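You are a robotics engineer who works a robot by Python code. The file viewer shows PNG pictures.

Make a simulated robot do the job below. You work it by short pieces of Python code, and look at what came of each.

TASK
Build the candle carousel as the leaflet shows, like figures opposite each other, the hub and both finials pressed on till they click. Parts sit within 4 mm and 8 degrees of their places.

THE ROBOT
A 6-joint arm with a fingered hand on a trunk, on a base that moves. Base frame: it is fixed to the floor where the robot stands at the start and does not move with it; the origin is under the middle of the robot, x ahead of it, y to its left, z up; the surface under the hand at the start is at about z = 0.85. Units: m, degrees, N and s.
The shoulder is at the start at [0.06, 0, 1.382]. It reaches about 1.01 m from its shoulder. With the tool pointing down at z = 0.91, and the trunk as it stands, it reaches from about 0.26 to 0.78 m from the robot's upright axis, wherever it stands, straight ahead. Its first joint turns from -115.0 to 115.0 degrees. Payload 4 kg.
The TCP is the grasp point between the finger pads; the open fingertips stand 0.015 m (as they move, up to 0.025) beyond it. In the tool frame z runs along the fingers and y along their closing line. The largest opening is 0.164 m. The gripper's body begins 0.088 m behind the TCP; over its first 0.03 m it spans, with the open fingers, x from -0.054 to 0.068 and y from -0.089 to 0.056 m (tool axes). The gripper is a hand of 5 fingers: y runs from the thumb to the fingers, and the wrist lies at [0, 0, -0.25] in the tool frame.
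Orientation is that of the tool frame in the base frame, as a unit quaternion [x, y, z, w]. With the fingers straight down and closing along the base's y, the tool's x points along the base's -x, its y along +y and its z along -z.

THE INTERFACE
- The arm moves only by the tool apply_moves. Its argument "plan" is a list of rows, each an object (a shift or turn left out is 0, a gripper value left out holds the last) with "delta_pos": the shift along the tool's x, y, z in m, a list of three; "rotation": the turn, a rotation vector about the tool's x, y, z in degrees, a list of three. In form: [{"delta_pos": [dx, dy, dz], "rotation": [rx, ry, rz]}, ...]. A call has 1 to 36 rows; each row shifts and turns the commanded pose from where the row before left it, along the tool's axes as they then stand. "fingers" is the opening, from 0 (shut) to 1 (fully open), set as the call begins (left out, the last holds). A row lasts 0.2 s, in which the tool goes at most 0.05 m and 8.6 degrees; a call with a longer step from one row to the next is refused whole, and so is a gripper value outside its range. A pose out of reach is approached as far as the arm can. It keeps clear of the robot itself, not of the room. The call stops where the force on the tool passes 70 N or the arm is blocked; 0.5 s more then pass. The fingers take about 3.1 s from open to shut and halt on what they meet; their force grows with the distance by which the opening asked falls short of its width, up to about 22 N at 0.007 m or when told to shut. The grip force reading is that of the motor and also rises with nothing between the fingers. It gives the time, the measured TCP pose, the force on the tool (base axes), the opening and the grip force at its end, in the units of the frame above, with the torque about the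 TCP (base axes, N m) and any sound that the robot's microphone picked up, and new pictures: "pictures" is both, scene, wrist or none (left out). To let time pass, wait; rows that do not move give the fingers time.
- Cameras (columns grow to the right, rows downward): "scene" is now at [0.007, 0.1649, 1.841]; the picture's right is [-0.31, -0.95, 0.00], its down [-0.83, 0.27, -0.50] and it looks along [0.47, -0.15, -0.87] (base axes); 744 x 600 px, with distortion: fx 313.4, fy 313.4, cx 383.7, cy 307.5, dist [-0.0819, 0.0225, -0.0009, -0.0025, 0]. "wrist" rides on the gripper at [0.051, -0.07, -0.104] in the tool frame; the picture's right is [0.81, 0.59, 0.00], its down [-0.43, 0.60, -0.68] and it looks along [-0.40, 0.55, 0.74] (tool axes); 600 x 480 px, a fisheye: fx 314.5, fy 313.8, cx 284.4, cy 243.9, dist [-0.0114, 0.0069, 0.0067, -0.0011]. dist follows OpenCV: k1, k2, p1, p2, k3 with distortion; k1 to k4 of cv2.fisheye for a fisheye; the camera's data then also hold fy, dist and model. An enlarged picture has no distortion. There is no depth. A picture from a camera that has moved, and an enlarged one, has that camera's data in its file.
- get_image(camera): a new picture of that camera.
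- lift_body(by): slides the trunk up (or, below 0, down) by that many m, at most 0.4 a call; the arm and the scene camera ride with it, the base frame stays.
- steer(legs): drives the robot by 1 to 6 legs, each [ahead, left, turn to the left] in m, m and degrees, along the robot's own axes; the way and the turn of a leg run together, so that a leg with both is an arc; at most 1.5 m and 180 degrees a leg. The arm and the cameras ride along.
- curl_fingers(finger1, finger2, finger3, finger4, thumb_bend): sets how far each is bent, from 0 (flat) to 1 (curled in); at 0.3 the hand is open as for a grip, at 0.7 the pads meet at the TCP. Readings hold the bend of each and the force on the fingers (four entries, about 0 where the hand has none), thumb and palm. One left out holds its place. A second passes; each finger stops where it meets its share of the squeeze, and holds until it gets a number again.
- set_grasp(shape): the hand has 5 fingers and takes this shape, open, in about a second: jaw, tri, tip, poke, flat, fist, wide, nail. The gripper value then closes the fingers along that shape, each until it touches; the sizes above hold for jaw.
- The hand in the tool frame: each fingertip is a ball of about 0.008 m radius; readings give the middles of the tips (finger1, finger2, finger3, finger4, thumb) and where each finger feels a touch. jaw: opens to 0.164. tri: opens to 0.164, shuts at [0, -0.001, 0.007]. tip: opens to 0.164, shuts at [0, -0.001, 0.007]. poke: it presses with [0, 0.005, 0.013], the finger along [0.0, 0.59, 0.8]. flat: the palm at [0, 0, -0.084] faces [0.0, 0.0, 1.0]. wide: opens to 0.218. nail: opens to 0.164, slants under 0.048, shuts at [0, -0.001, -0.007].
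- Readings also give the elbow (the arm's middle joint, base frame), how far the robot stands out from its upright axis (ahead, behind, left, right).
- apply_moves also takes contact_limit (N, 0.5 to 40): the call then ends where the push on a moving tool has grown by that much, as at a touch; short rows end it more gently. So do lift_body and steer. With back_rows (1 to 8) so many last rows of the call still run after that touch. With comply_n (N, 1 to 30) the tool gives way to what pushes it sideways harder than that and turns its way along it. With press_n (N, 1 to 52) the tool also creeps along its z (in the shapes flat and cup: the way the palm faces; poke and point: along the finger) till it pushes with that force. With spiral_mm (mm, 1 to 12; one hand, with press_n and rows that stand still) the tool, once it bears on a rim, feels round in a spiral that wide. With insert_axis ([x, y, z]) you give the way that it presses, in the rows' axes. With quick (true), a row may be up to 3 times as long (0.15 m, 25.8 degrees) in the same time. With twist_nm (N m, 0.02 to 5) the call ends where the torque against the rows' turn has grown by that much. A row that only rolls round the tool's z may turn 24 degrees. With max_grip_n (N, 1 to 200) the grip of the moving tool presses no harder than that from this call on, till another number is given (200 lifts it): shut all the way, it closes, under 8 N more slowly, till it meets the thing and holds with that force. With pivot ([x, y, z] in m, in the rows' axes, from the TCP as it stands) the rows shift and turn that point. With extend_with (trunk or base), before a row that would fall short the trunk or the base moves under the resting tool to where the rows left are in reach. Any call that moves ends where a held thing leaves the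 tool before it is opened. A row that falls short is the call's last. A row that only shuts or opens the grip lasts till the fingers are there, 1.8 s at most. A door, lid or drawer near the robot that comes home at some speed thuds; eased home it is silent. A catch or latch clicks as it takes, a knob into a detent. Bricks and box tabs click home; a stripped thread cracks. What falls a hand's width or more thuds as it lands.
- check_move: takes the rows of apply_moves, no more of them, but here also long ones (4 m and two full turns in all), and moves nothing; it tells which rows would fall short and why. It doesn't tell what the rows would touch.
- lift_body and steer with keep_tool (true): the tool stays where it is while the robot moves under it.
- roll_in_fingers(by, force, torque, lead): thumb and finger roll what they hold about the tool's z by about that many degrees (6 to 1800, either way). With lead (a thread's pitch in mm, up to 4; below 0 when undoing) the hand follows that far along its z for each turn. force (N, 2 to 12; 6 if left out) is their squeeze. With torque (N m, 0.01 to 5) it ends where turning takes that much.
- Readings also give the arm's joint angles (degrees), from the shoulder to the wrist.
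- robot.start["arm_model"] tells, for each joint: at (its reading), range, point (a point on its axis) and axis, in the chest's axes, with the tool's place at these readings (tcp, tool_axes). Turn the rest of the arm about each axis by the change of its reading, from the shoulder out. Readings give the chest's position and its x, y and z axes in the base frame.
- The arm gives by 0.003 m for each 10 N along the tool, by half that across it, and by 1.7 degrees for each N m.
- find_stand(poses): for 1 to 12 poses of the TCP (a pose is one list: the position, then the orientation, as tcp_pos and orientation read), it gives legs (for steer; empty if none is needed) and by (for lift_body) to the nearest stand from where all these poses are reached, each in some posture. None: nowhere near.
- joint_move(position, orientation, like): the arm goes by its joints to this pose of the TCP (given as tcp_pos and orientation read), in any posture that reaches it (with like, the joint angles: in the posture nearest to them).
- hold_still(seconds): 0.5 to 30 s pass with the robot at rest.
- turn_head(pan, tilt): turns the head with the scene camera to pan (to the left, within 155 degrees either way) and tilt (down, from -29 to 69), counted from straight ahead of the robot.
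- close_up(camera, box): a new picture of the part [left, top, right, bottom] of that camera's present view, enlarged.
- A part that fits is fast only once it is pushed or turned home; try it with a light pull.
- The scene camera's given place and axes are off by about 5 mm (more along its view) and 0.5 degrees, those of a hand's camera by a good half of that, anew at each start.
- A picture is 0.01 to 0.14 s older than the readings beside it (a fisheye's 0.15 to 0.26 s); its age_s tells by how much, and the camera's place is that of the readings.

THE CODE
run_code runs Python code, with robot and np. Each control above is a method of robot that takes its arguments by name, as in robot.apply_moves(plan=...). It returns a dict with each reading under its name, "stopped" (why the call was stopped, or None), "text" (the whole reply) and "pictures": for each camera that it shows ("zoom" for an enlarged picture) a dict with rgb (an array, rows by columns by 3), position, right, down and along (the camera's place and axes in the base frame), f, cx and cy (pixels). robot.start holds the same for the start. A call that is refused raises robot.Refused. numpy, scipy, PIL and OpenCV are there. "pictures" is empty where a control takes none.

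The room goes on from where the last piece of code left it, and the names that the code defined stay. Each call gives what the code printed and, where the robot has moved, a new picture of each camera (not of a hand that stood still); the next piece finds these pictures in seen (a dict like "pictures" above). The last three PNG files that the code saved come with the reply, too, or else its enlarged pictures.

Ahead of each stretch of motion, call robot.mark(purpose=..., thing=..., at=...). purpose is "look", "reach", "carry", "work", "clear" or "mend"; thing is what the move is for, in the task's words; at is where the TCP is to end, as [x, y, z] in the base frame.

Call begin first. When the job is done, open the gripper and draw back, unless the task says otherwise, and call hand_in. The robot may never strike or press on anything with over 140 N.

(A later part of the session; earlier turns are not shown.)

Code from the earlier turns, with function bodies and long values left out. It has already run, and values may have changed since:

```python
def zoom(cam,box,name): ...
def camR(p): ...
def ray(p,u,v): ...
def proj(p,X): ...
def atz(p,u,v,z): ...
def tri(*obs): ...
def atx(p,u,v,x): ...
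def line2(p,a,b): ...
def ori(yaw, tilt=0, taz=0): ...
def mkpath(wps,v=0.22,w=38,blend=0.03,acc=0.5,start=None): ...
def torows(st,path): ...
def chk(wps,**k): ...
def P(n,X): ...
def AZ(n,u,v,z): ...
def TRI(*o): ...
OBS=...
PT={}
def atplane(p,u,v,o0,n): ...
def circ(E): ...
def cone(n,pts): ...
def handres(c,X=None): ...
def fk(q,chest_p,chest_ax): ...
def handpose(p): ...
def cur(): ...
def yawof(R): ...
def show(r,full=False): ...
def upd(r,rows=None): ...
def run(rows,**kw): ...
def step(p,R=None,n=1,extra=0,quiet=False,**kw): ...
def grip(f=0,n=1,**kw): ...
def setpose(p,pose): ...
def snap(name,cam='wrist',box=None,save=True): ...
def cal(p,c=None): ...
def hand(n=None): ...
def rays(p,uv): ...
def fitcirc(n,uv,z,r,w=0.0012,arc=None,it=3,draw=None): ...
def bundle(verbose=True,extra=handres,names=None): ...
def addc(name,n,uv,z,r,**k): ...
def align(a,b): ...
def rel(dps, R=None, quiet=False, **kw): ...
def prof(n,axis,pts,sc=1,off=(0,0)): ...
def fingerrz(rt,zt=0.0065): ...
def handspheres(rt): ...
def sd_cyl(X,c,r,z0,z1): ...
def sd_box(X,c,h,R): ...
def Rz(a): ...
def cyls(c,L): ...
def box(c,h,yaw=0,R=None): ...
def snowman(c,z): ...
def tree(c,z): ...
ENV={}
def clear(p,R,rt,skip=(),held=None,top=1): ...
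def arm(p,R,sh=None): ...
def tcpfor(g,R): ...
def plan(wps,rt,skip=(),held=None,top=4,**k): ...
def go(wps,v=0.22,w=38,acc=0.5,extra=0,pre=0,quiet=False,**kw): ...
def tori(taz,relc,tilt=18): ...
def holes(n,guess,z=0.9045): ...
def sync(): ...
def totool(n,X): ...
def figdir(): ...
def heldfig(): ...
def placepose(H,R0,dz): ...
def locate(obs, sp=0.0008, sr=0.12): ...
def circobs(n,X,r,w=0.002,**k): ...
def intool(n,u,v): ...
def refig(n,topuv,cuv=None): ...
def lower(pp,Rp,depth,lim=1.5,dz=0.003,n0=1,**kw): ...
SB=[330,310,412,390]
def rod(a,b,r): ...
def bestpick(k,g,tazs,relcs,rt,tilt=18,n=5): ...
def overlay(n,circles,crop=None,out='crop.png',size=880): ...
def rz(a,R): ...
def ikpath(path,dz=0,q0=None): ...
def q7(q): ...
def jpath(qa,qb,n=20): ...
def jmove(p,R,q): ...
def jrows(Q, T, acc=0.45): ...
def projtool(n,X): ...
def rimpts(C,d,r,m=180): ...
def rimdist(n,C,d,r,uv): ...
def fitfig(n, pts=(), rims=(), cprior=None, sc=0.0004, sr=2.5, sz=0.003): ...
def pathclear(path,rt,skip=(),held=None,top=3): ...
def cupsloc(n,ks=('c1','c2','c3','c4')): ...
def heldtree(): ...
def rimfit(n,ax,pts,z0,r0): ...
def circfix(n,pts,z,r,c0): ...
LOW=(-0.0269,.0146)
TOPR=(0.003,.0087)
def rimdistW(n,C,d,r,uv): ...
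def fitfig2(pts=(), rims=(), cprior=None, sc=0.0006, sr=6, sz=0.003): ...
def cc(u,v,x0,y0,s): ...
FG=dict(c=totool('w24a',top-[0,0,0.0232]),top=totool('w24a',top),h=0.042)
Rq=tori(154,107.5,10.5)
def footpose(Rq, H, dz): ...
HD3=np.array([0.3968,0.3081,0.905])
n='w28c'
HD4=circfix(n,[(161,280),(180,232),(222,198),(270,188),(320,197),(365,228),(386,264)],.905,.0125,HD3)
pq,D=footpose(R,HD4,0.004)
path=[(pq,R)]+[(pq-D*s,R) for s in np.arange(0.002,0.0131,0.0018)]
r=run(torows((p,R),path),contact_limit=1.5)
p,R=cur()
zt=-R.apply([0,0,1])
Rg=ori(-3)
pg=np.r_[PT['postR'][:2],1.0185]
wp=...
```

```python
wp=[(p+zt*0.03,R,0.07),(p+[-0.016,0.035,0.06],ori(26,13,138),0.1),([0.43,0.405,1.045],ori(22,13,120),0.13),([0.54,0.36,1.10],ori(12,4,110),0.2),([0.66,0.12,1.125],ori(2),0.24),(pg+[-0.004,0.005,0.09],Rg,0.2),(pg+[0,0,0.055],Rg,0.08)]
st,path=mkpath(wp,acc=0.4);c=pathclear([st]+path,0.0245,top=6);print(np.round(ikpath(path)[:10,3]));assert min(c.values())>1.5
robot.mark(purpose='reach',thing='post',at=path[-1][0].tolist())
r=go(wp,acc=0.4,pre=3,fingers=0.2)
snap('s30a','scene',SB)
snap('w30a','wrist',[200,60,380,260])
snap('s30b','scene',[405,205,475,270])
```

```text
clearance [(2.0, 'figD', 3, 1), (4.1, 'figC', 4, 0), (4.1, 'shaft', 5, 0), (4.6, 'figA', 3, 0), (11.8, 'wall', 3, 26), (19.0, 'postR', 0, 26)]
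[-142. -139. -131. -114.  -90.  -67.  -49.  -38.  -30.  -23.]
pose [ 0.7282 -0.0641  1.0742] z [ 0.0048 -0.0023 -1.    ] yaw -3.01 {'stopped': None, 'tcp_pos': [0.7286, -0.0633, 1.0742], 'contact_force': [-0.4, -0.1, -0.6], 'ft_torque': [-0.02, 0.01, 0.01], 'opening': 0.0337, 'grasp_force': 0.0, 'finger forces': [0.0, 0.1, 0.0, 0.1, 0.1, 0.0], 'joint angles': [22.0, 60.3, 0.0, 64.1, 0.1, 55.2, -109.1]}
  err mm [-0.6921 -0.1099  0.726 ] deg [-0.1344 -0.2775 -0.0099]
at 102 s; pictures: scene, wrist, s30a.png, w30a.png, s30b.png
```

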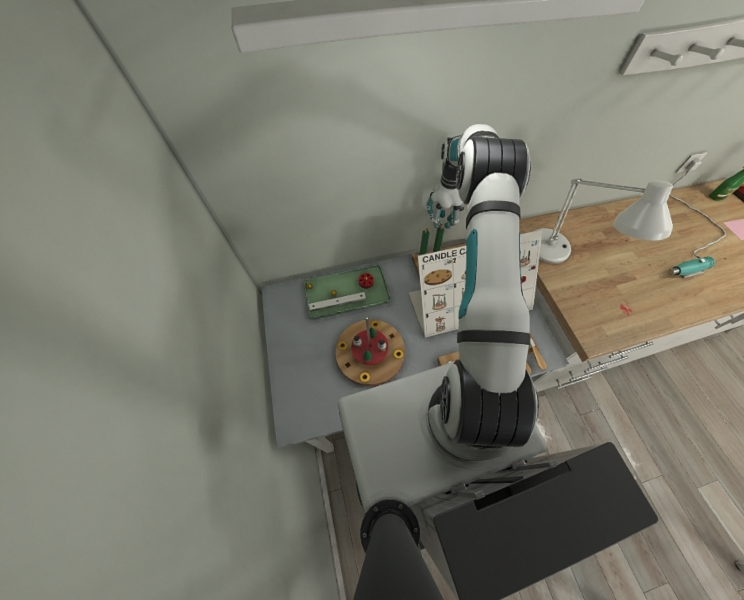

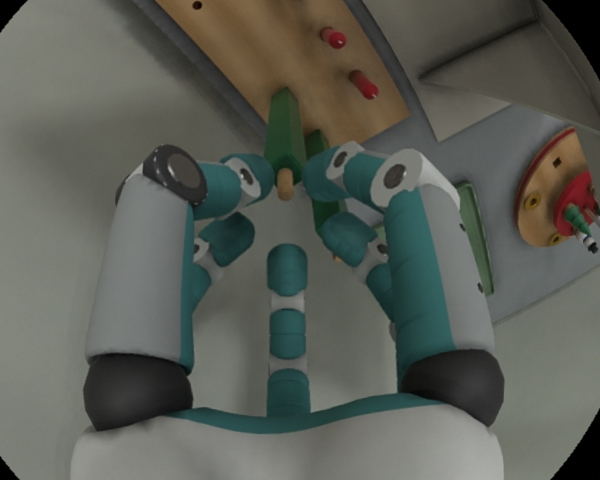

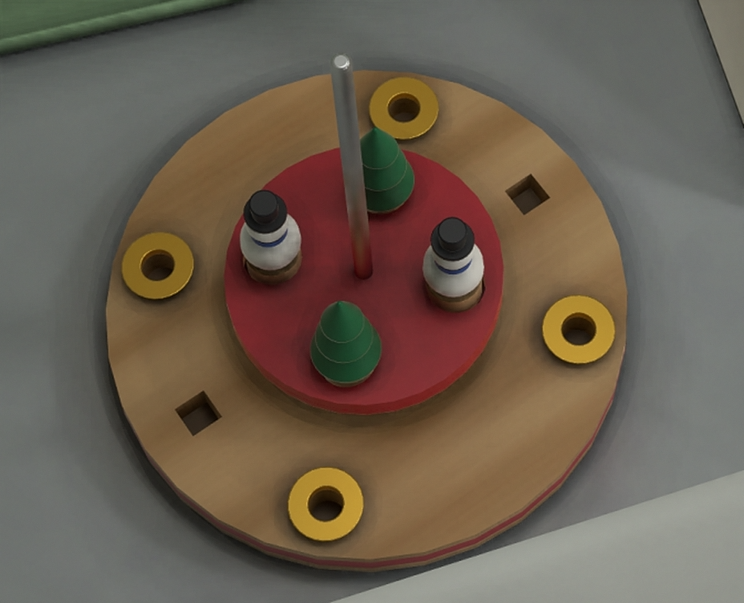

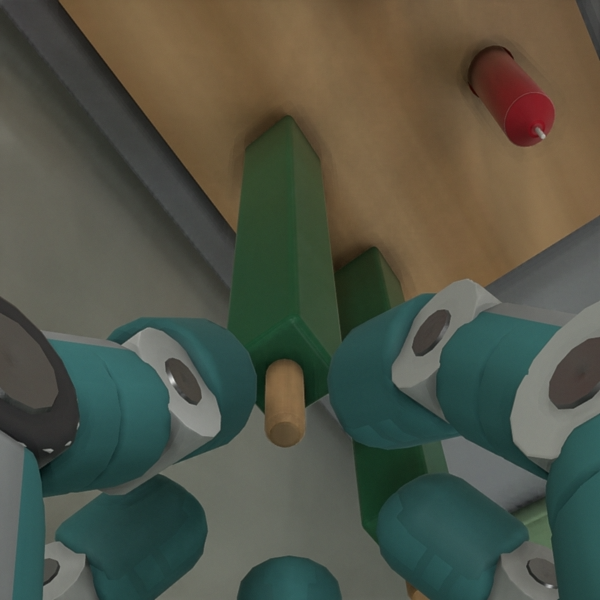

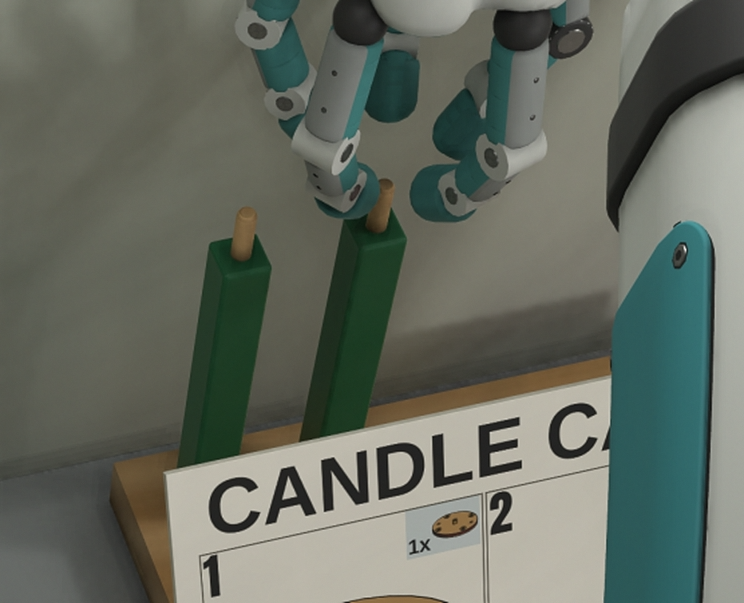

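```python
OBS['postR']+=[('w30a',285,433),('s30b',386,184)];OBS['postL'].append(('s30b',247,212));OBS['cand4'].append(('w30a',544,137))
snap('w30b','wrist',[290,10,430,150],save=False)
for a in[('c4','s30a',(578,329)),('c3','s30a',(325,504)),('c2','s30a',(157,265)),('c1','s30a',(404,107))]: addc(*a,.876,.0074,w=0.0009)
bundle(verbose=['postR','postL','cand4','s1','s2'])
print('figs',AZ('s30a',263,203,0.9595),AZ('s30a',452,231,0.9595),AZ('s30a',376,128,0.961),AZ('s30a',340,303,0.961),'shaft',AZ('s30a',342,62,1.095))
n='w30a';c=PT['postR']
for z in(0.874,0.878,0.882):
    Q=np.array([AZ(n,u,v,z) for u,v in[(246,152),(289,116),(320,162)]]);e=np.diff(Q,axis=0);print(z,(Q[0]+Q[2])/2,np.linalg.norm(e,axis=1),np.degrees(np.arctan2(e[:,1],e[:,0])))
print('top corner',[AZ(n,296,316,z)-c for z in(1.024,1.026,1.028)])
prof('w12b',PT['postR'],dict(sh=[(57,438),(140,449)],bot=[(310,160),(365,178)]))
prof('w7d',PT['postR'],dict(sh=[(221,288),(296,322)],peg=[(166,379),(192,386)]))
```

```text
c4 s30a [578.3 328.6] [0.3891 0.2065 0.876 ] r 7.56 q 0.81
c3 s30a [325.5 503.2] [0.3484 0.3328 0.876 ] r 7.59 q 0.82
c2 s30a [157.4 264.8] [0.4749 0.3737 0.876 ] r 7.42 q 0.88
c1 s30a [403.6 107.4] [0.5156 0.2473 0.876 ] r 7.4 q 0.83
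wrist [-2.49 -0.65  0.03] [-0.01  0.23  0.17] sd [0.19 0.55 0.6 ] [0.08 0.06 0.06]
scene [-3.14  1.77  3.67] [-0.01 -0.45  0.14] sd [1.86 2.27 1.46] [0.12 0.1  0.07]
postL [ 0.7318 -0.0094  1.0472] [0.7 0.2 0.4 0.4 0.3 0.2 0.3] sd [0.5 0.5 0.7]
postR [ 0.7292 -0.0642  1.0469] [0.4 0.3 0.2 0.6 0.2 0.3] sd [0.5 0.5 0.8]
s1 [0.4587 0.2064 0.8714] [0.2 0.1 1.5 0.3 0.4 0.3 0.3 0.2 0.1] sd [0.6 0.5 1. ]
s2 [0.4047 0.3737 0.8717] [0.2 1.1 0.2 0.3 0.  0.5 0.1] sd [0.7 0.6 1.2]
cand4 [ 0.6602 -0.0409  0.9465] [0.2 0.3 0.2 0.4 0.1] sd [0.5 0.6 0.8]
figs [0.4506 0.3247 0.9595] [0.4148 0.2548 0.9595] [0.4683 0.271  0.961 ] [0.3982 0.307  0.961 ] shaft [0.4323 0.2887 1.095 ]
0.874 [ 0.7298 -0.0638  0.874 ] [0.0188 0.0184] [178.2748  87.9733]
0.878 [ 0.7291 -0.0647  0.878 ] [0.0186 0.0181] [178.2748  87.9733]
0.882 [ 0.7284 -0.0656  0.882 ] [0.0183 0.0179] [178.2748  87.9733]
top corner [array([-0.0098, -0.0086, -0.0229]), array([-0.0103, -0.0094, -0.0209]), array([-0.0109, -0.0102, -0.0189])]
   sh [(np.float64(-12.2), np.float64(1.0255)), (np.float64(12.3), np.float64(1.0233))]
   bot [(np.float64(-13.6), np.float64(0.8783)), (np.float64(12.4), np.float64(0.875))]
   sh [(np.float64(-12.0), np.float64(1.0251)), (np.float64(11.8), np.float64(1.0237))]
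   peg [(np.float64(-3.2), np.float64(1.0469)), (np.float64(3.4), np.float64(1.0459))]
at 102 s; pictures: 258_zoom.png
```

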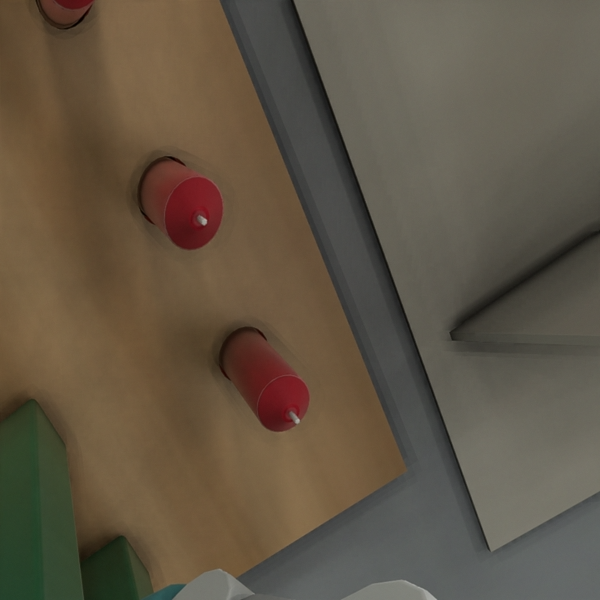

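```python
print(hand()[0]-cur()[0]);sync()
Rg=ori(-2.6);pg=np.r_[PT['postR'][:2],1.0175]
robot.mark(purpose='reach',thing='post',at=pg.tolist())
r=go([(pg+[0,0,0.04],Rg,0.06),(pg,Rg,0.06)],acc=0.35,fingers=0.24)
r=grip(0,max_grip_n=10)
snap('w31a','wrist',[200,60,380,300])
snap('w31b','wrist',[250,80,330,160])
```

```text
[-0.0003  0.0001 -0.0001]
pose [ 0.7294 -0.0642  1.0177] z [-0.0014  0.0005 -1.    ] yaw -2.51 {'stopped': None, 'tcp_pos': [0.7298, -0.0641, 1.0183], 'contact_force': [0.3, 0.0, 0.1], 'ft_torque': [0.0, -0.02, 0.0], 'opening': 0.0398, 'grasp_force': 0.1, 'finger forces': [0.1, 0.1, 0.1, 0.0, 0.1, 0.0], 'joint angles': [22.0, 66.8, 0.0, 60.7, 0.1, 52.5, -109.6]}
  err mm [0.1677 0.0051 0.2136] deg [0.0262 0.0813 0.0905]
pose [ 0.7294 -0.0643  1.0179] z [-0.0008 -0.0003 -1.    ] yaw -2.51 {'stopped': None, 'tcp_pos': [0.7298, -0.0644, 1.0186], 'contact_force': [-0.4, -0.1, -0.3], 'ft_torque': [-0.02, -0.02, 0.0], 'opening': 0.02, 'grasp_force': 10.0, 'finger forces': [9.0, 7.1, 6.7, 8.8, 8.9, 0.0], 'joint angles': [22.0, 66.7, 0.0, 60.8, 0.0, 52.4, -109.6]}
  extra {'mean force': [-0.05, -0.04, 0.36], 'touch': [[0.0096, -0.0049, 0.0057], [0.0071, 0.0082, 0.006], [-0.0066, 0.0077, 0.005], [-0.0095, -0.0046, 0.006], [0.0, -0.0124, 0.006]]}
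  tips [[0.0156, -0.0049, 0.0059], [0.0067, 0.013, 0.0053], [-0.0083, 0.0135, 0.0052], [-0.0149, -0.0054, 0.0054], [-0.0005, -0.0172, 0.0057]]
at 106 s; pictures: scene, wrist, w31a.png, w31b.png
```

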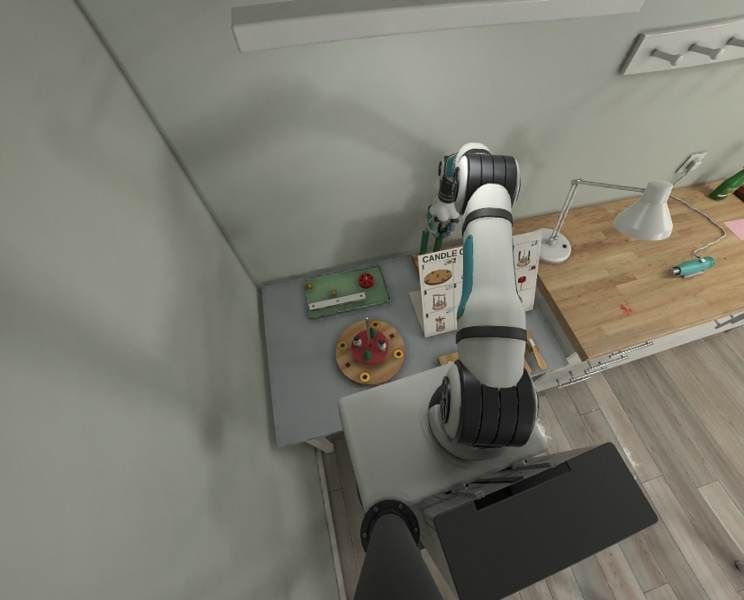

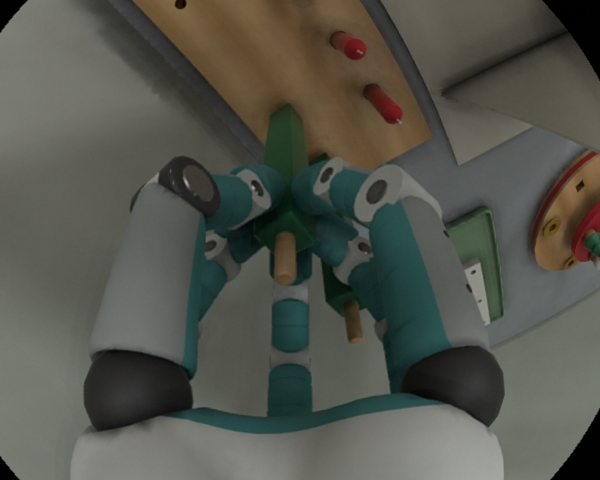

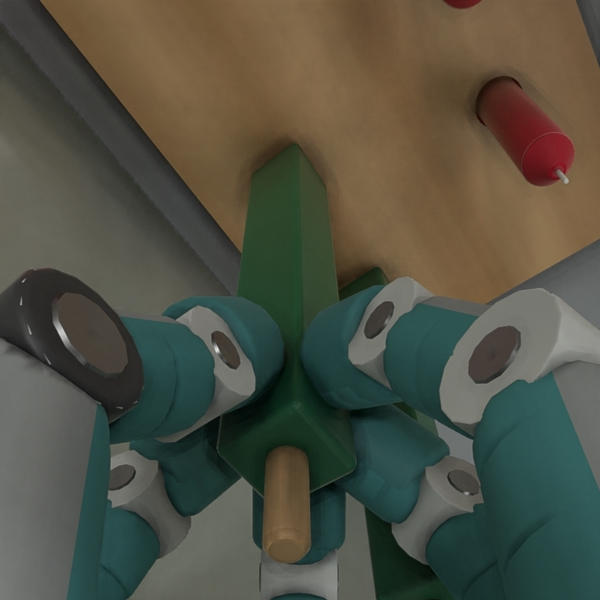

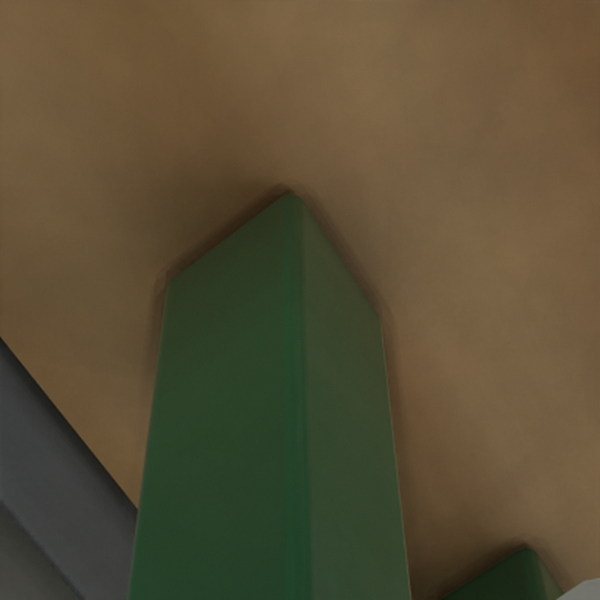

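```python
ENV.pop('postR');ENV['shaft']=rod([0.432,0.29,0.87],[0.4323,0.289,1.093],0.0045)
def heldpost():return np.array([[0,0,z,0.0135 if z<0.135 else 0.0095,9] for z in np.arange(0.0,0.155,0.01)])
dS=PT['s2']-PT['s1'];AZS=np.degrees(np.arctan2(dS[1],dS[0]))-90;print(AZS)
p,R=cur();Rp=ori(AZS);pp=np.r_[PT['s2'][:2],1.048]
wp=[(p+[0,0,0.045],R,0.07),(p+[-0.028,0.005,0.075],R,0.1),([0.697,0.06,1.095],R,0.2),([0.62,0.27,1.09],ori(10),0.25),([0.50,0.39,1.08],Rp,0.22),(pp+[0.008,0.008,0.012],Rp,0.14),(pp,Rp,0.06)]
st,path=mkpath(wp,acc=0.45);c=pathclear([st]+path,0.018,held=heldpost(),skip=('stand','table'),top=6);assert min(c.values())>6
t=robot.check_move(plan=torows(st,path))['text'];print(len(path),t[:100]);assert t.startswith('every')
robot.mark(purpose='carry',thing='post',at=pp.tolist())
r=go(wp,acc=0.45)
snap('w32a','wrist',[245,55,335,145])
snap('w32b','wrist',[120,0,420,300])
snap('s32a','scene',SB)
```

```text
17.909638682311652
clearance [(6.2, 'postL', 9, 7), (12.5, 'base', 9, 24), (14.2, 'wall', 5, 0), (18.3, 'platform', 9, 24), (25.2, 'shaft', 4, 24), (26.5, 'cand4', 9, 7)]
24 every row is in reach
fingertips at the last pose, as now bent (base frame): [[0.392, 0.365, 1.043],
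pose [0.4055 0.3744 1.0484] z [-0.0051  0.0012 -1.    ] yaw 17.98 {'stopped': None, 'tcp_pos': [0.4054, 0.3749, 1.0485], 'contact_force': [0.3, 1.1, 0.1], 'ft_torque': [0.04, 0.03, 0.02], 'opening': 0.0203, 'grasp_force': 9.4, 'finger forces': [10.3, 3.6, 3.5, 11.0, 11.8, 0.0], 'joint angles': [-29.9, 28.4, 0.0, 134.2, 0.8, 17.7, -79.0]}
  extra {'touch': [[0.0103, -0.0044, 0.0061], [0.0077, 0.0046, 0.0053], [-0.008, 0.0053, 0.0046], [-0.0105, -0.0041, 0.0057], [0.0007, -0.0151, 0.0077]]}
  err mm [0.8883 0.7344 0.4463] deg [0.0704 0.2917 0.069 ]
at 112 s; pictures: scene, wrist, w32a.png, w32b.png, s32a.png
```

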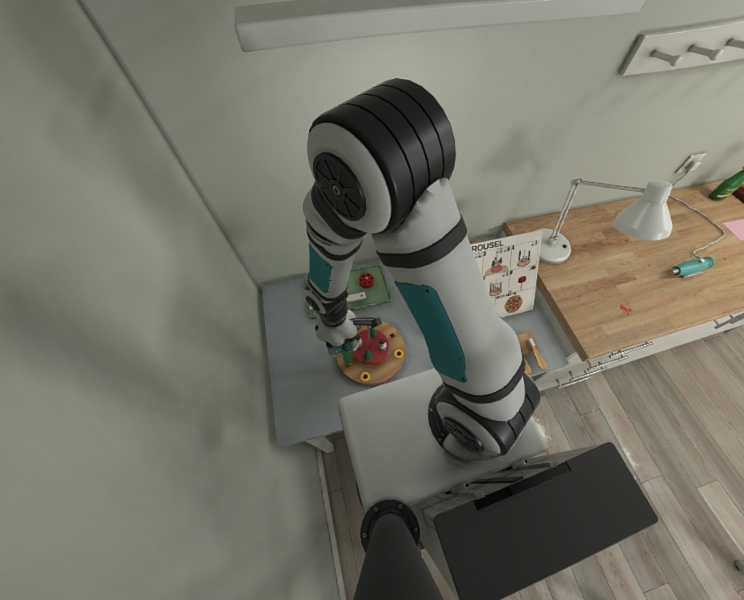

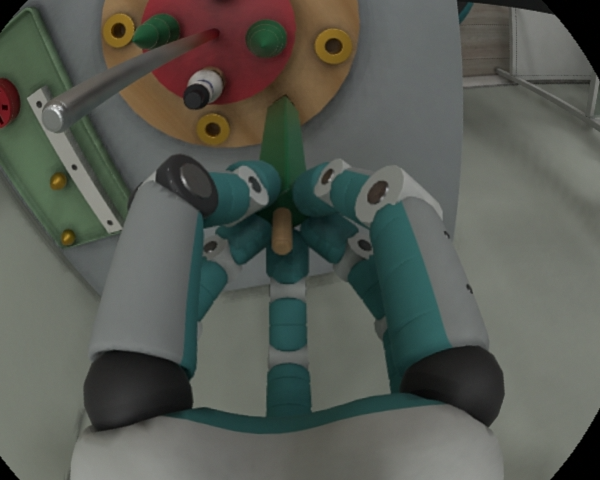

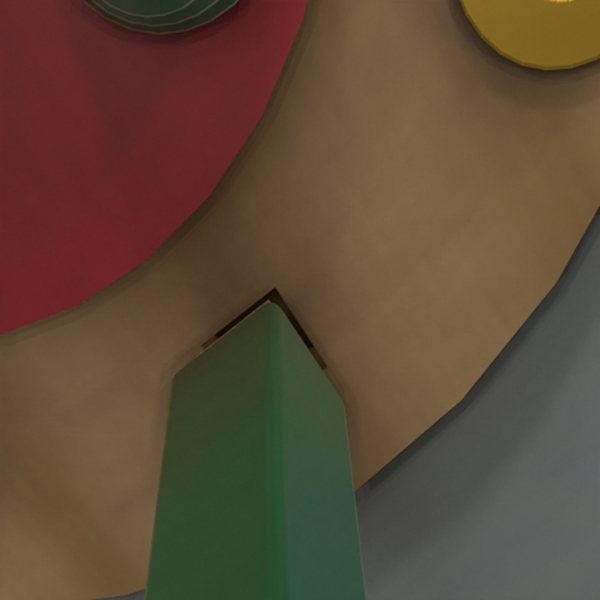

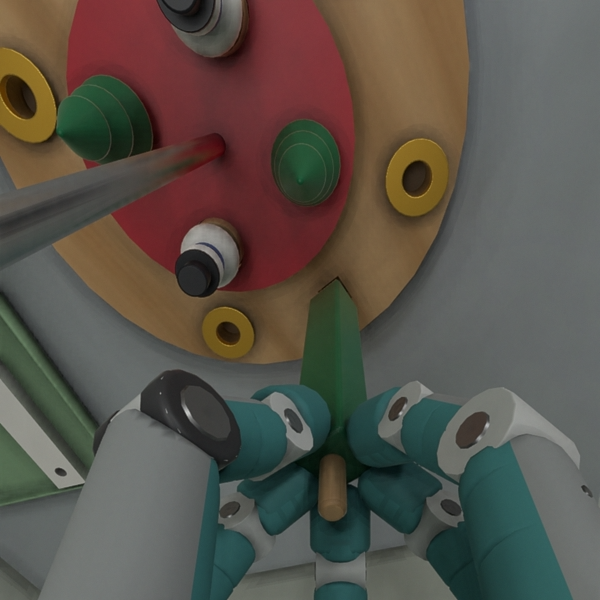

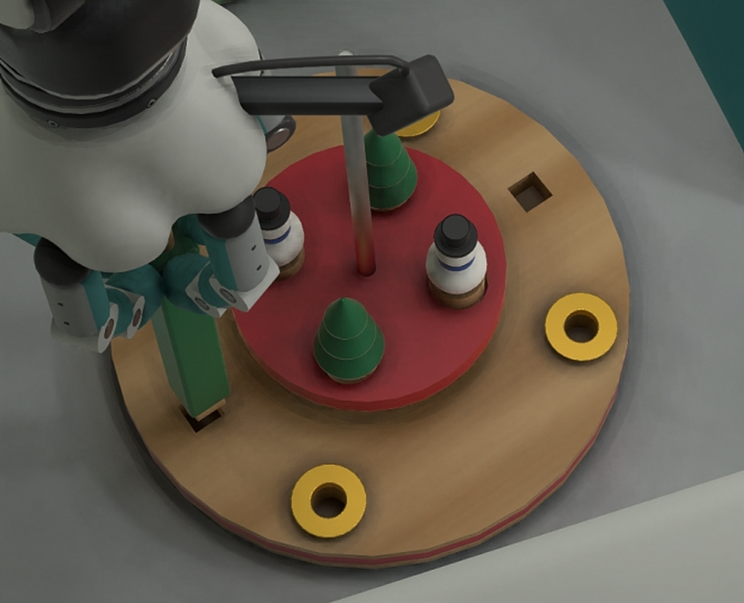

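```python
snap('s32b','scene',[342,352,366,374]);snap('w32c','wrist',[235,160,335,270]);snap('w32d','wrist',[262,82,312,132])
locate([circobs('w32b',PT['c3'],.0075,w=0.0015),circobs('w32b',PT['c2'],.0075,w=0.0015),circobs('w32b',PT['c1'],.0075,w=0.0015)])
cupsloc('s32a',('c3','c4'))
print('socket corners',[AZ('w32a',u,v,PT['s2'][2])-PT['s2'] for u,v in[(202,347),(275,288),(327,367)]])
```

```text
w32b [416.6 178.4] [0.3489 0.3323 0.8765] 7.42 0.88
   w32b [227.6 333. ] [0.476  0.3731 0.8754] 7.31 0.74
   w32b [18.2 97. ] [0.5162 0.2461 0.8762] 7.42 0.71
locate ('wrist', 51) [-0.39  0.44 -0.26] [0.06 0.05 0.06] res mm [0.06 0.04 0.06]
locate ('scene', 51) [-0.08 -0.    0.09] [-0.    0.   -0.01] res mm [0.06 0.06]
socket corners [array([ 0.0094, -0.004 ,  0.    ]), array([-0.0046, -0.0088,  0.    ]), array([-0.009 ,  0.0052,  0.    ])]
at 112 s; pictures: s32b.png, w32c.png, w32d.png
```

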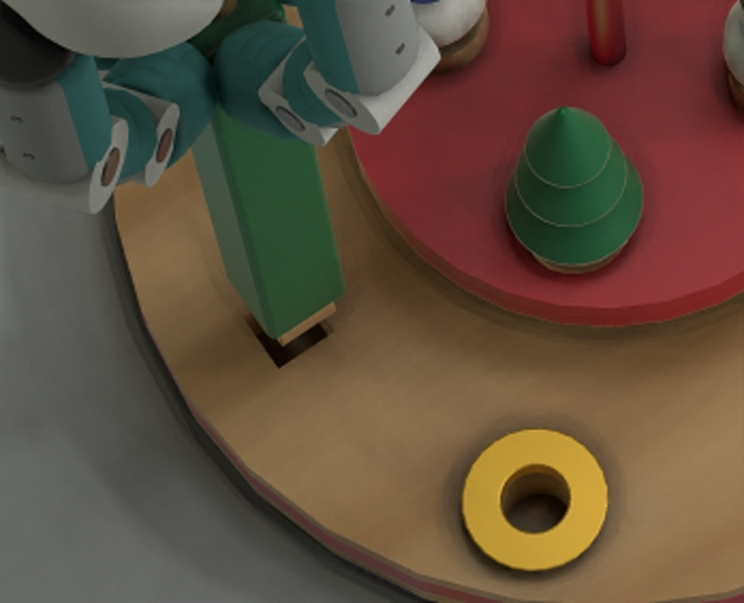

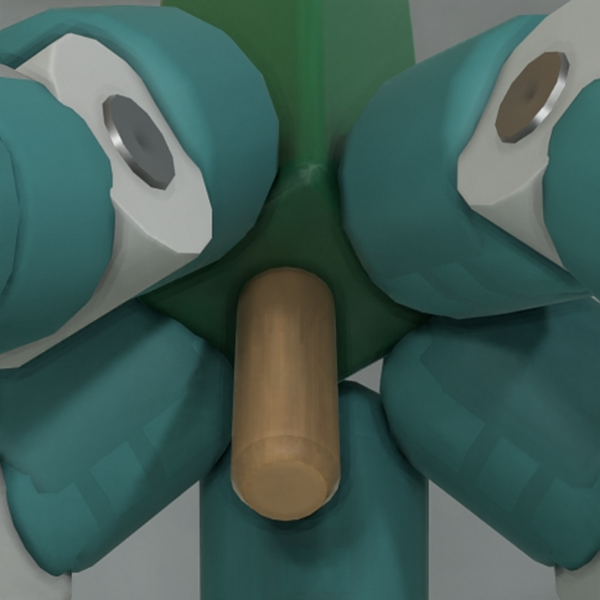

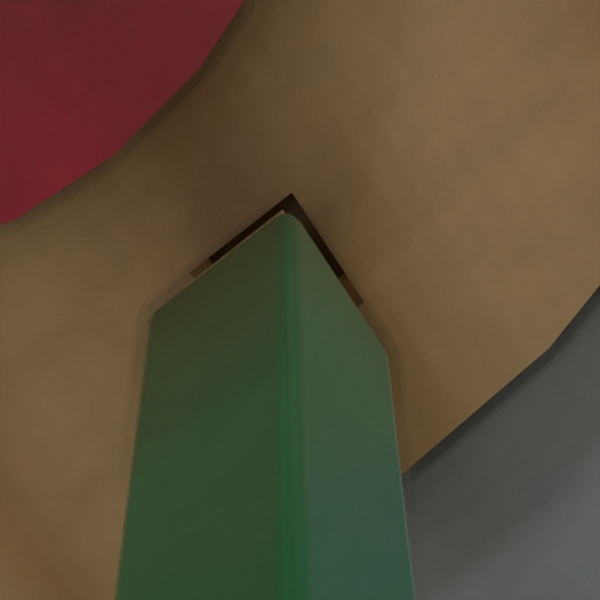

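```python
print('socket',TRI(('s32b',328,335),('w32d',291.5,194)),TRI(('s32b',279,367),('w32d',363,303)))
t1=TRI(('s32b',335,314),('w32d',283,210));print('tenon',t1)
b1=TRI(('s32b',344,291),('w32d',291,213));b2=TRI(('s32b',275,337),('w32d',388,358));print('body',b1,b2)
zb=(b1[0][2]+b2[0][2])/2
b0=AZ('w32d',151,318,zb);print(b0,'centre',(b0+AZ('w32d',388,358,zb))/2)
t2=AZ('s32b',285,345,t1[0][2]);e=t2-t1[0];print(t2,np.linalg.norm(e),np.degrees(np.arctan2(e[1],e[0]))-90)
print('peg top',[(z,AZ('w32c',286,488,z)) for z in(zb+0.168,zb+0.170,zb+0.172)],hand()[0],PT['s2'])
print('shoulder corner',AZ('w32c',308,168,zb+0.148))
```

```text
socket (array([0.4005, 0.3658, 0.869 ]), [0.0002, 0.0002]) (array([0.3955, 0.3783, 0.8731]), [0.0002, 0.0002])
tenon (array([0.4007, 0.3635, 0.8809]), [0.0004, 0.0004])
body (array([0.399 , 0.3601, 0.8966]), [0.0001, 0.0001]) (array([0.3933, 0.377 , 0.8976]), [0.0002, 0.0002])
[0.4167 0.3653 0.8971] centre [0.405  0.3713 0.8971]
[0.3969 0.3755 0.8809] 0.012601689599752145 17.42775384079883
peg top [(np.float64(1.0650809242060042), array([0.4063, 0.3697, 1.0651])), (np.float64(1.0670809242060042), array([0.4057, 0.3679, 1.0671])), (np.float64(1.0690809242060042), array([0.4051, 0.3661, 1.0691]))] [0.405  0.375  1.0483] [0.4047 0.3737 0.8717]
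shoulder corner [0.4002 0.3569 1.0451]
at 112 s; pictures: none, as the robot has not moved
```

```python
sync();p,R=cur()
pq=p+[-0.0002,0.0023,-0.003]
robot.mark(purpose='carry',thing='post',at=(pq-[0,0,0.023]).tolist())
r=lower(pq,R,0.029,lim=3,dz=0.003,n0=2)
print(r.get('touch'))
snap('s33b','scene',[342,352,366,374]);snap('w33c','wrist',[235,160,335,270]);snap('w33d','wrist',[262,82,312,132])
```

```text
pose [0.4065 0.3771 1.0274] z [-0.0056  0.0007 -1.    ] yaw 18.01 {'stopped': "stopped in row 11: the force on the tool changed by as much as was asked; the commanded pose now lies on the row's line, as far along as the tool got", 'tcp_pos': [0.4071, 0.3773, 1.0273], 'contact_force': [-0.3, -0.7, 0.7], 'ft_torque': [0.0, -0.01, 0.01], 'opening': 0.0201, 'grasp_force': 9.9, 'finger forces': [10.9, 3.4, 3.2, 11.0, 12.1, 0.0], 'joint angles': [-30.2, 32.3, 0.0, 132.9, 0.9, 15.0, -78.8]}
  extra {'touch': [[0.01, -0.0039, 0.0059], [0.0076, 0.0064, 0.0061], [-0.008, 0.005, 0.0058], [-0.0103, -0.004, 0.0056], [0.0002, -0.0143, 0.0061]], 'stopped in row 11': "the force on the tool changed by as much as was asked; the commanded pose now lies on the row's line, as far along as the tool got"}
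  sank mm [  1.6913  -0.1949 -17.8999]
[[0.01, -0.0039, 0.0059], [0.0076, 0.0064, 0.0061], [-0.008, 0.005, 0.0058], [-0.0103, -0.004, 0.0056], [0.0002, -0.0143, 0.0061]]
at 114 s; pictures: scene, wrist, s33b.png, w33c.png, w33d.png
```

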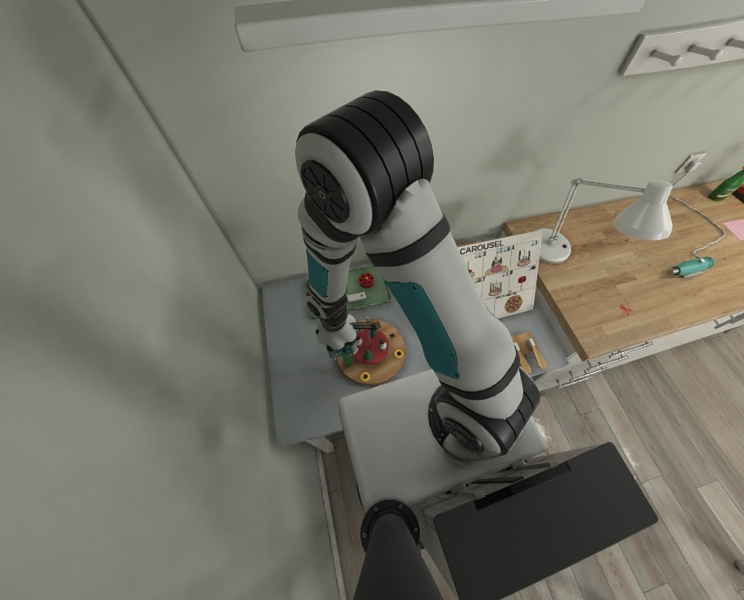

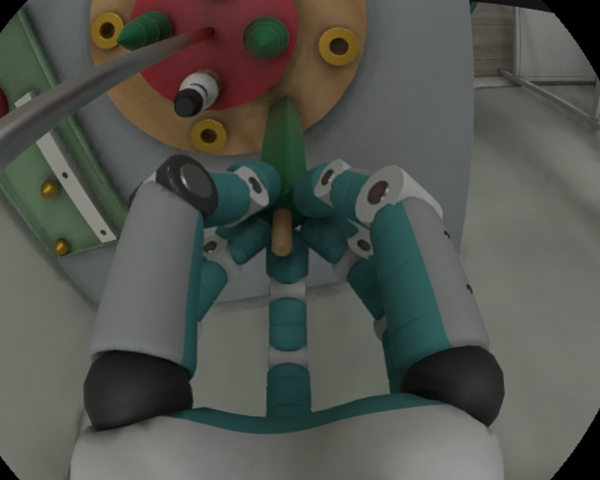

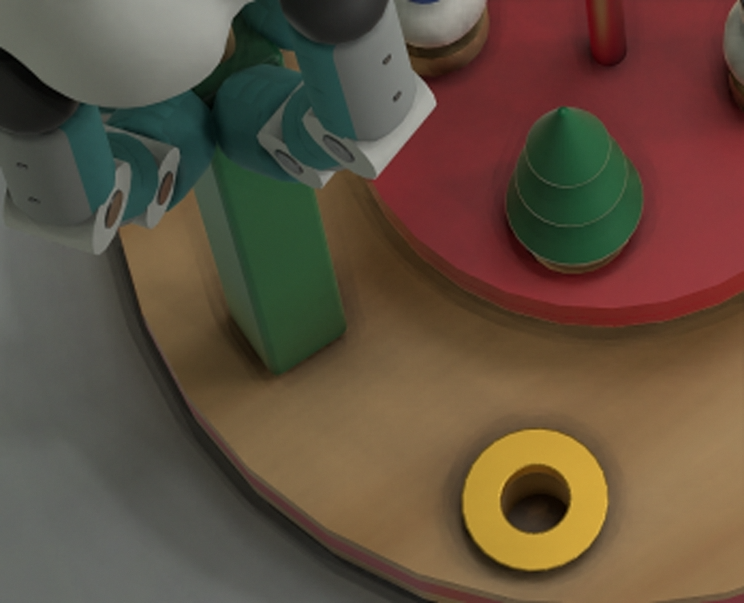

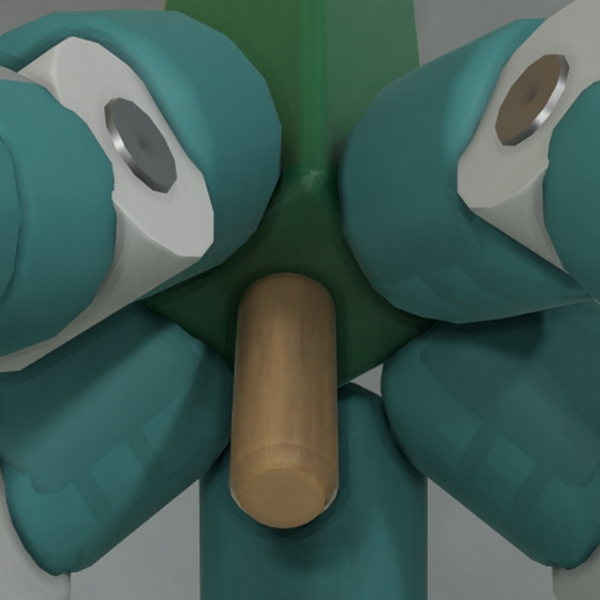

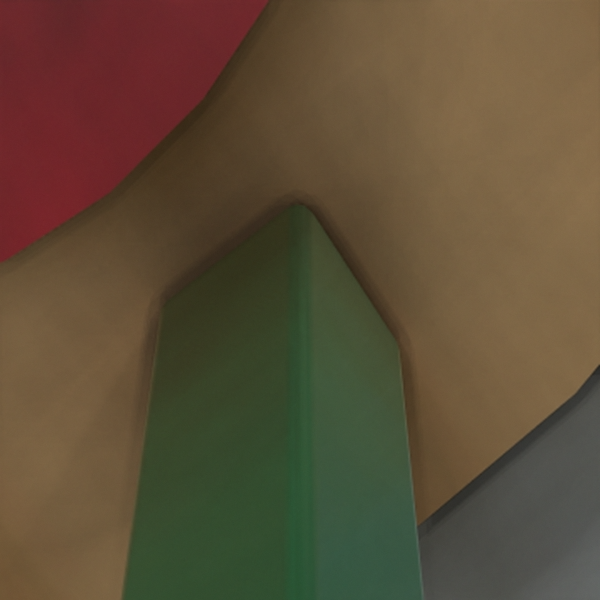

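```python
snap('w33b','wrist',[120,0,420,300],save=False)
locate([circobs('w33b',PT['c3'],.0075,w=0.0015),circobs('w33b',PT['c2'],.0075,w=0.0015),circobs('w33b',PT['c1'],.0075,w=0.0015)])
snap('s33a','scene',SB,save=False);cupsloc('s33a',('c3','c4'))
print(TRI(('s33b',345,329),('w33d',301,203)),TRI(('s33b',277,374),('w33d',399,350)))
for z in(0.8717,0.875):print(z,(AZ('w33d',162,304,z)+AZ('w33d',399,350,z))/2,(AZ('s33b',232,314,z)+AZ('s33b',345,329,z))/2,AZ('w33c',284,496,z+0.1705))
print(hand()[0],PT['s2'])
```

```text
w33b [425.4 178.4] [0.3483 0.3329 0.8765] 7.45 0.82
   w33b [221.8 343.5] [0.4758 0.3739 0.8754] 7.33 0.72
   w33b [-9.6 89.7] [0.5161 0.2469 0.8762] 7.31 0.26
locate ('wrist', 53) [-0.1   0.03 -0.74] [0.01 0.03 0.01] res mm [0.09 0.05 0.07]
locate ('scene', 53) [-0.08  0.04  0.1 ] [ 0.    0.   -0.01] res mm [0.09 0.09]
(array([0.3992, 0.362 , 0.8733]), [0.0001, 0.0001]) (array([0.3933, 0.379 , 0.8749]), [0.0, 0.0])
0.8717 [0.4052 0.3737 0.8717] [0.4054 0.3735 0.8717] [0.4083 0.3738 1.0422]
0.875 [0.4049 0.3727 0.875 ] [0.4042 0.3735 0.875 ] [0.4074 0.3708 1.0455]
[0.4063 0.3772 1.0266] [0.4047 0.3737 0.8717]
at 114 s; pictures: 282_zoom.png, 283_zoom.png
```

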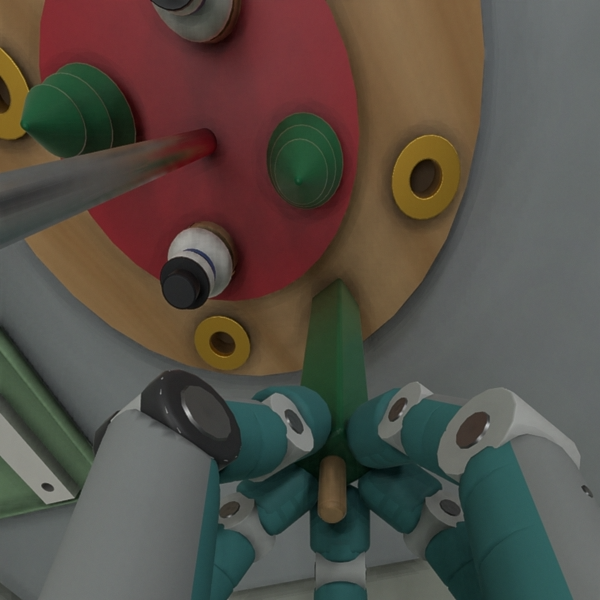

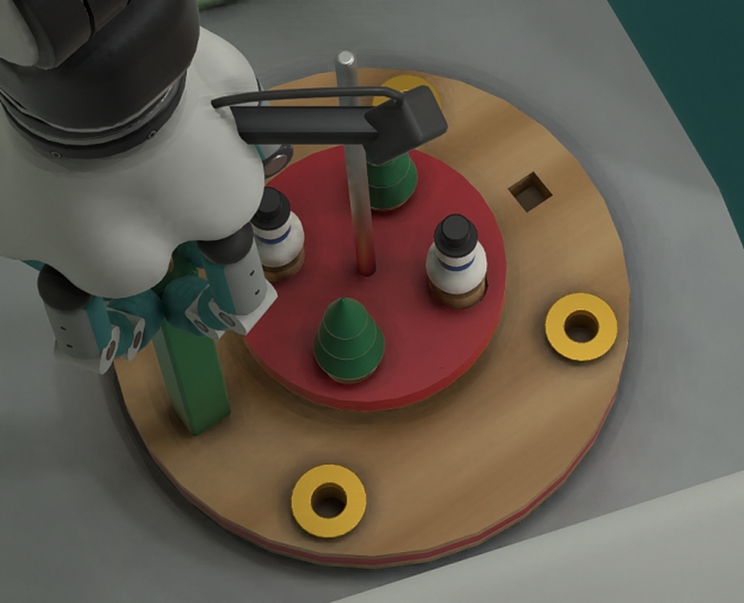

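```python
def postenv(c,yaw,z0):
    c=np.array(c[:2]);return lambda X:np.minimum(sd_box(X,np.r_[c,z0+0.074],np.array([.0098,.0098,.074]),Rz(yaw)),sd_cyl(X,c,.0036,z0,z0+0.171))
ENV['post2']=postenv(PT['s2'],AZS,0.872);ENV['postL']=postenv(PT['postL'],-2.6,0.8765)
sync();p,R=cur();Rg=ori(-2.6);pg=np.r_[PT['postL'][:2],1.003]
wp=[(p+[0,-0.001,0.05],R,0.1),([0.52,0.385,1.11],ori(14),0.2),([0.67,0.12,1.115],ori(2),0.25),(pg+[-0.004,0.005,0.095],Rg,0.2),(pg+[0,0,0.066],Rg,0.08)]
st,path=mkpath(wp,acc=0.4);c=pathclear([st]+path,0.028,top=6);assert min(c.values())>1.5
robot.mark(purpose='reach',thing='post',at=path[-1][0].tolist())
r=go(wp,acc=0.4,pre=2,fingers=0.245)
snap('s34a','scene',SB)
snap('w34a','wrist',[200,60,380,260])
print(P('w34a',PT['postL']))
```

```text
clearance [(5.2, 'post2', 0, 0), (9.0, 'wall', 3, 20), (19.2, 'shaft', 4, 3), (19.6, 'postL', 0, 20), (32.7, 'leafback', 0, 13), (38.2, 'leaflet', 0, 13)]
pose [ 0.7286 -0.0113  1.0694] z [ 0.0078 -0.0004 -1.    ] yaw -2.61 {'stopped': None, 'tcp_pos': [0.7285, -0.0121, 1.07], 'contact_force': [0.1, -0.2, -0.4], 'ft_torque': [-0.01, -0.03, 0.0], 'opening': 0.0398, 'grasp_force': 0.1, 'finger forces': [0.0, 0.1, 0.1, 0.1, 0.0, 0.1], 'joint angles': [17.8, 57.8, 0.0, 69.7, 0.2, 52.0, -105.4]}
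  err mm [-3.1943 -1.9278  0.4378] deg [-0.0232 -0.4491 -0.013 ]
[285.0422 459.9128]
at 121 s; pictures: scene, wrist, s34a.png, w34a.png
```

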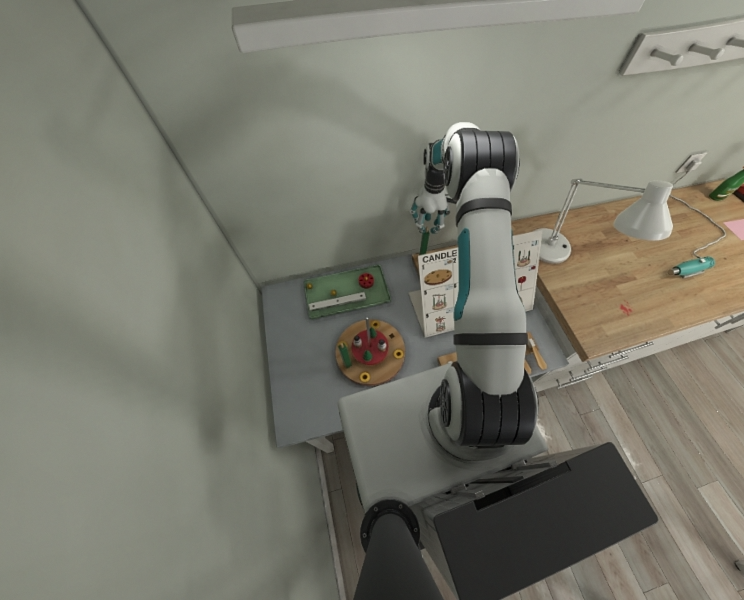

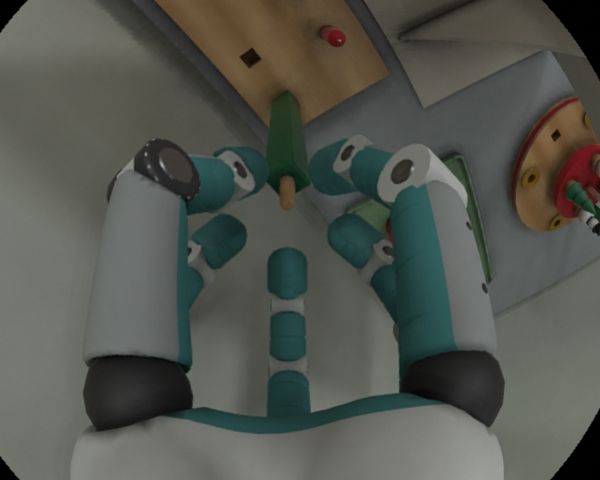

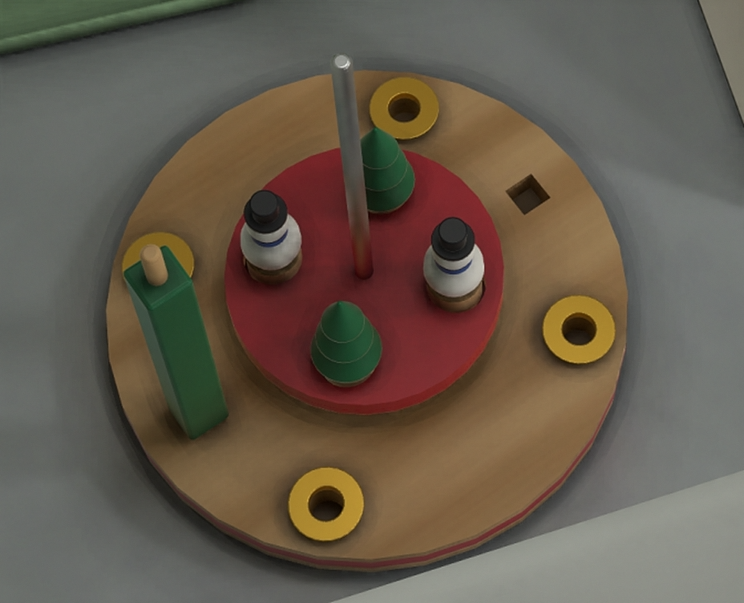

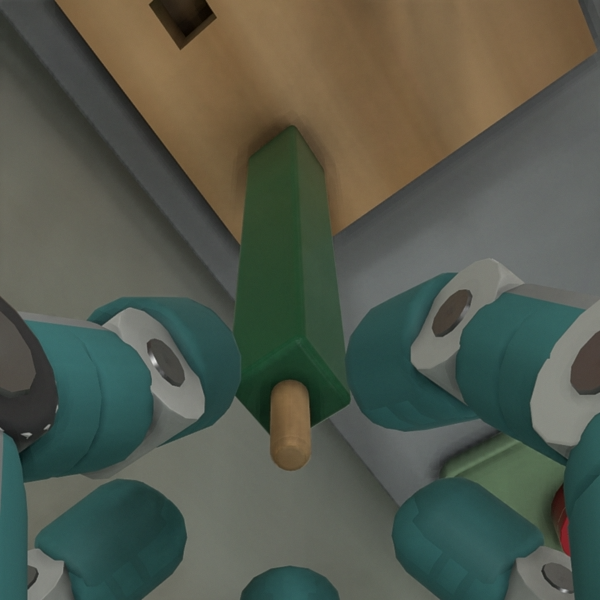

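```python
c=AZ('w34a',290,457,PT['postL'][2]);print(c)
pg=np.r_[c[:2]+[0.0002,0.004],1.003]
robot.mark(purpose='reach',thing='post',at=pg.tolist())
r=go([(pg+[0,0,0.048],Rg,0.06),(pg,Rg,0.07)],acc=0.35)
r=grip(0,max_grip_n=10)
snap('w35a','wrist',[200,60,380,330])
```

```text
[ 0.7306 -0.0093  1.0472]
pose [ 0.7309 -0.0049  1.0038] z [-0.0021  0.004  -1.    ] yaw -2.71 {'stopped': None, 'tcp_pos': [0.7313, -0.0045, 1.0043], 'contact_force': [0.0, 0.4, 0.5], 'ft_torque': [-0.05, -0.02, 0.04], 'opening': 0.0398, 'grasp_force': 0.0, 'finger forces': [0.1, 0.0, 0.0, 0.1, 0.0, 0.1], 'joint angles': [17.3, 65.3, 0.0, 66.0, 0.2, 48.8, -104.8]}
  err mm [0.1279 0.4483 0.8186] deg [ 0.2278  0.1228 -0.1083]
pose [ 0.731  -0.0049  1.004 ] z [-0.002   0.0032 -1.    ] yaw -2.71 {'stopped': None, 'tcp_pos': [0.7314, -0.0047, 1.0044], 'contact_force': [0.9, 0.0, 0.4], 'ft_torque': [-0.05, 0.0, -0.01], 'opening': 0.0175, 'grasp_force': 10.3, 'finger forces': [7.9, 8.7, 8.0, 7.6, 11.7, 0.0], 'joint angles': [17.2, 65.2, 0.0, 66.1, 0.1, 48.8, -104.8]}
  extra {'mean force': [-0.01, -0.11, 0.34], 'touch': [[0.01, -0.0041, 0.0063], [0.0066, 0.0079, 0.0062], [-0.0074, 0.0084, 0.0061], [-0.0115, -0.0058, 0.0062], [-0.0004, -0.0127, 0.0068]]}
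  tips [[0.0143, -0.0039, 0.0057], [0.0069, 0.013, 0.0058], [-0.0066, 0.0131, 0.0054], [-0.0164, -0.0051, 0.0057], [0.0, -0.0178, 0.0071]]
at 124 s; pictures: scene, wrist, w35a.png
```

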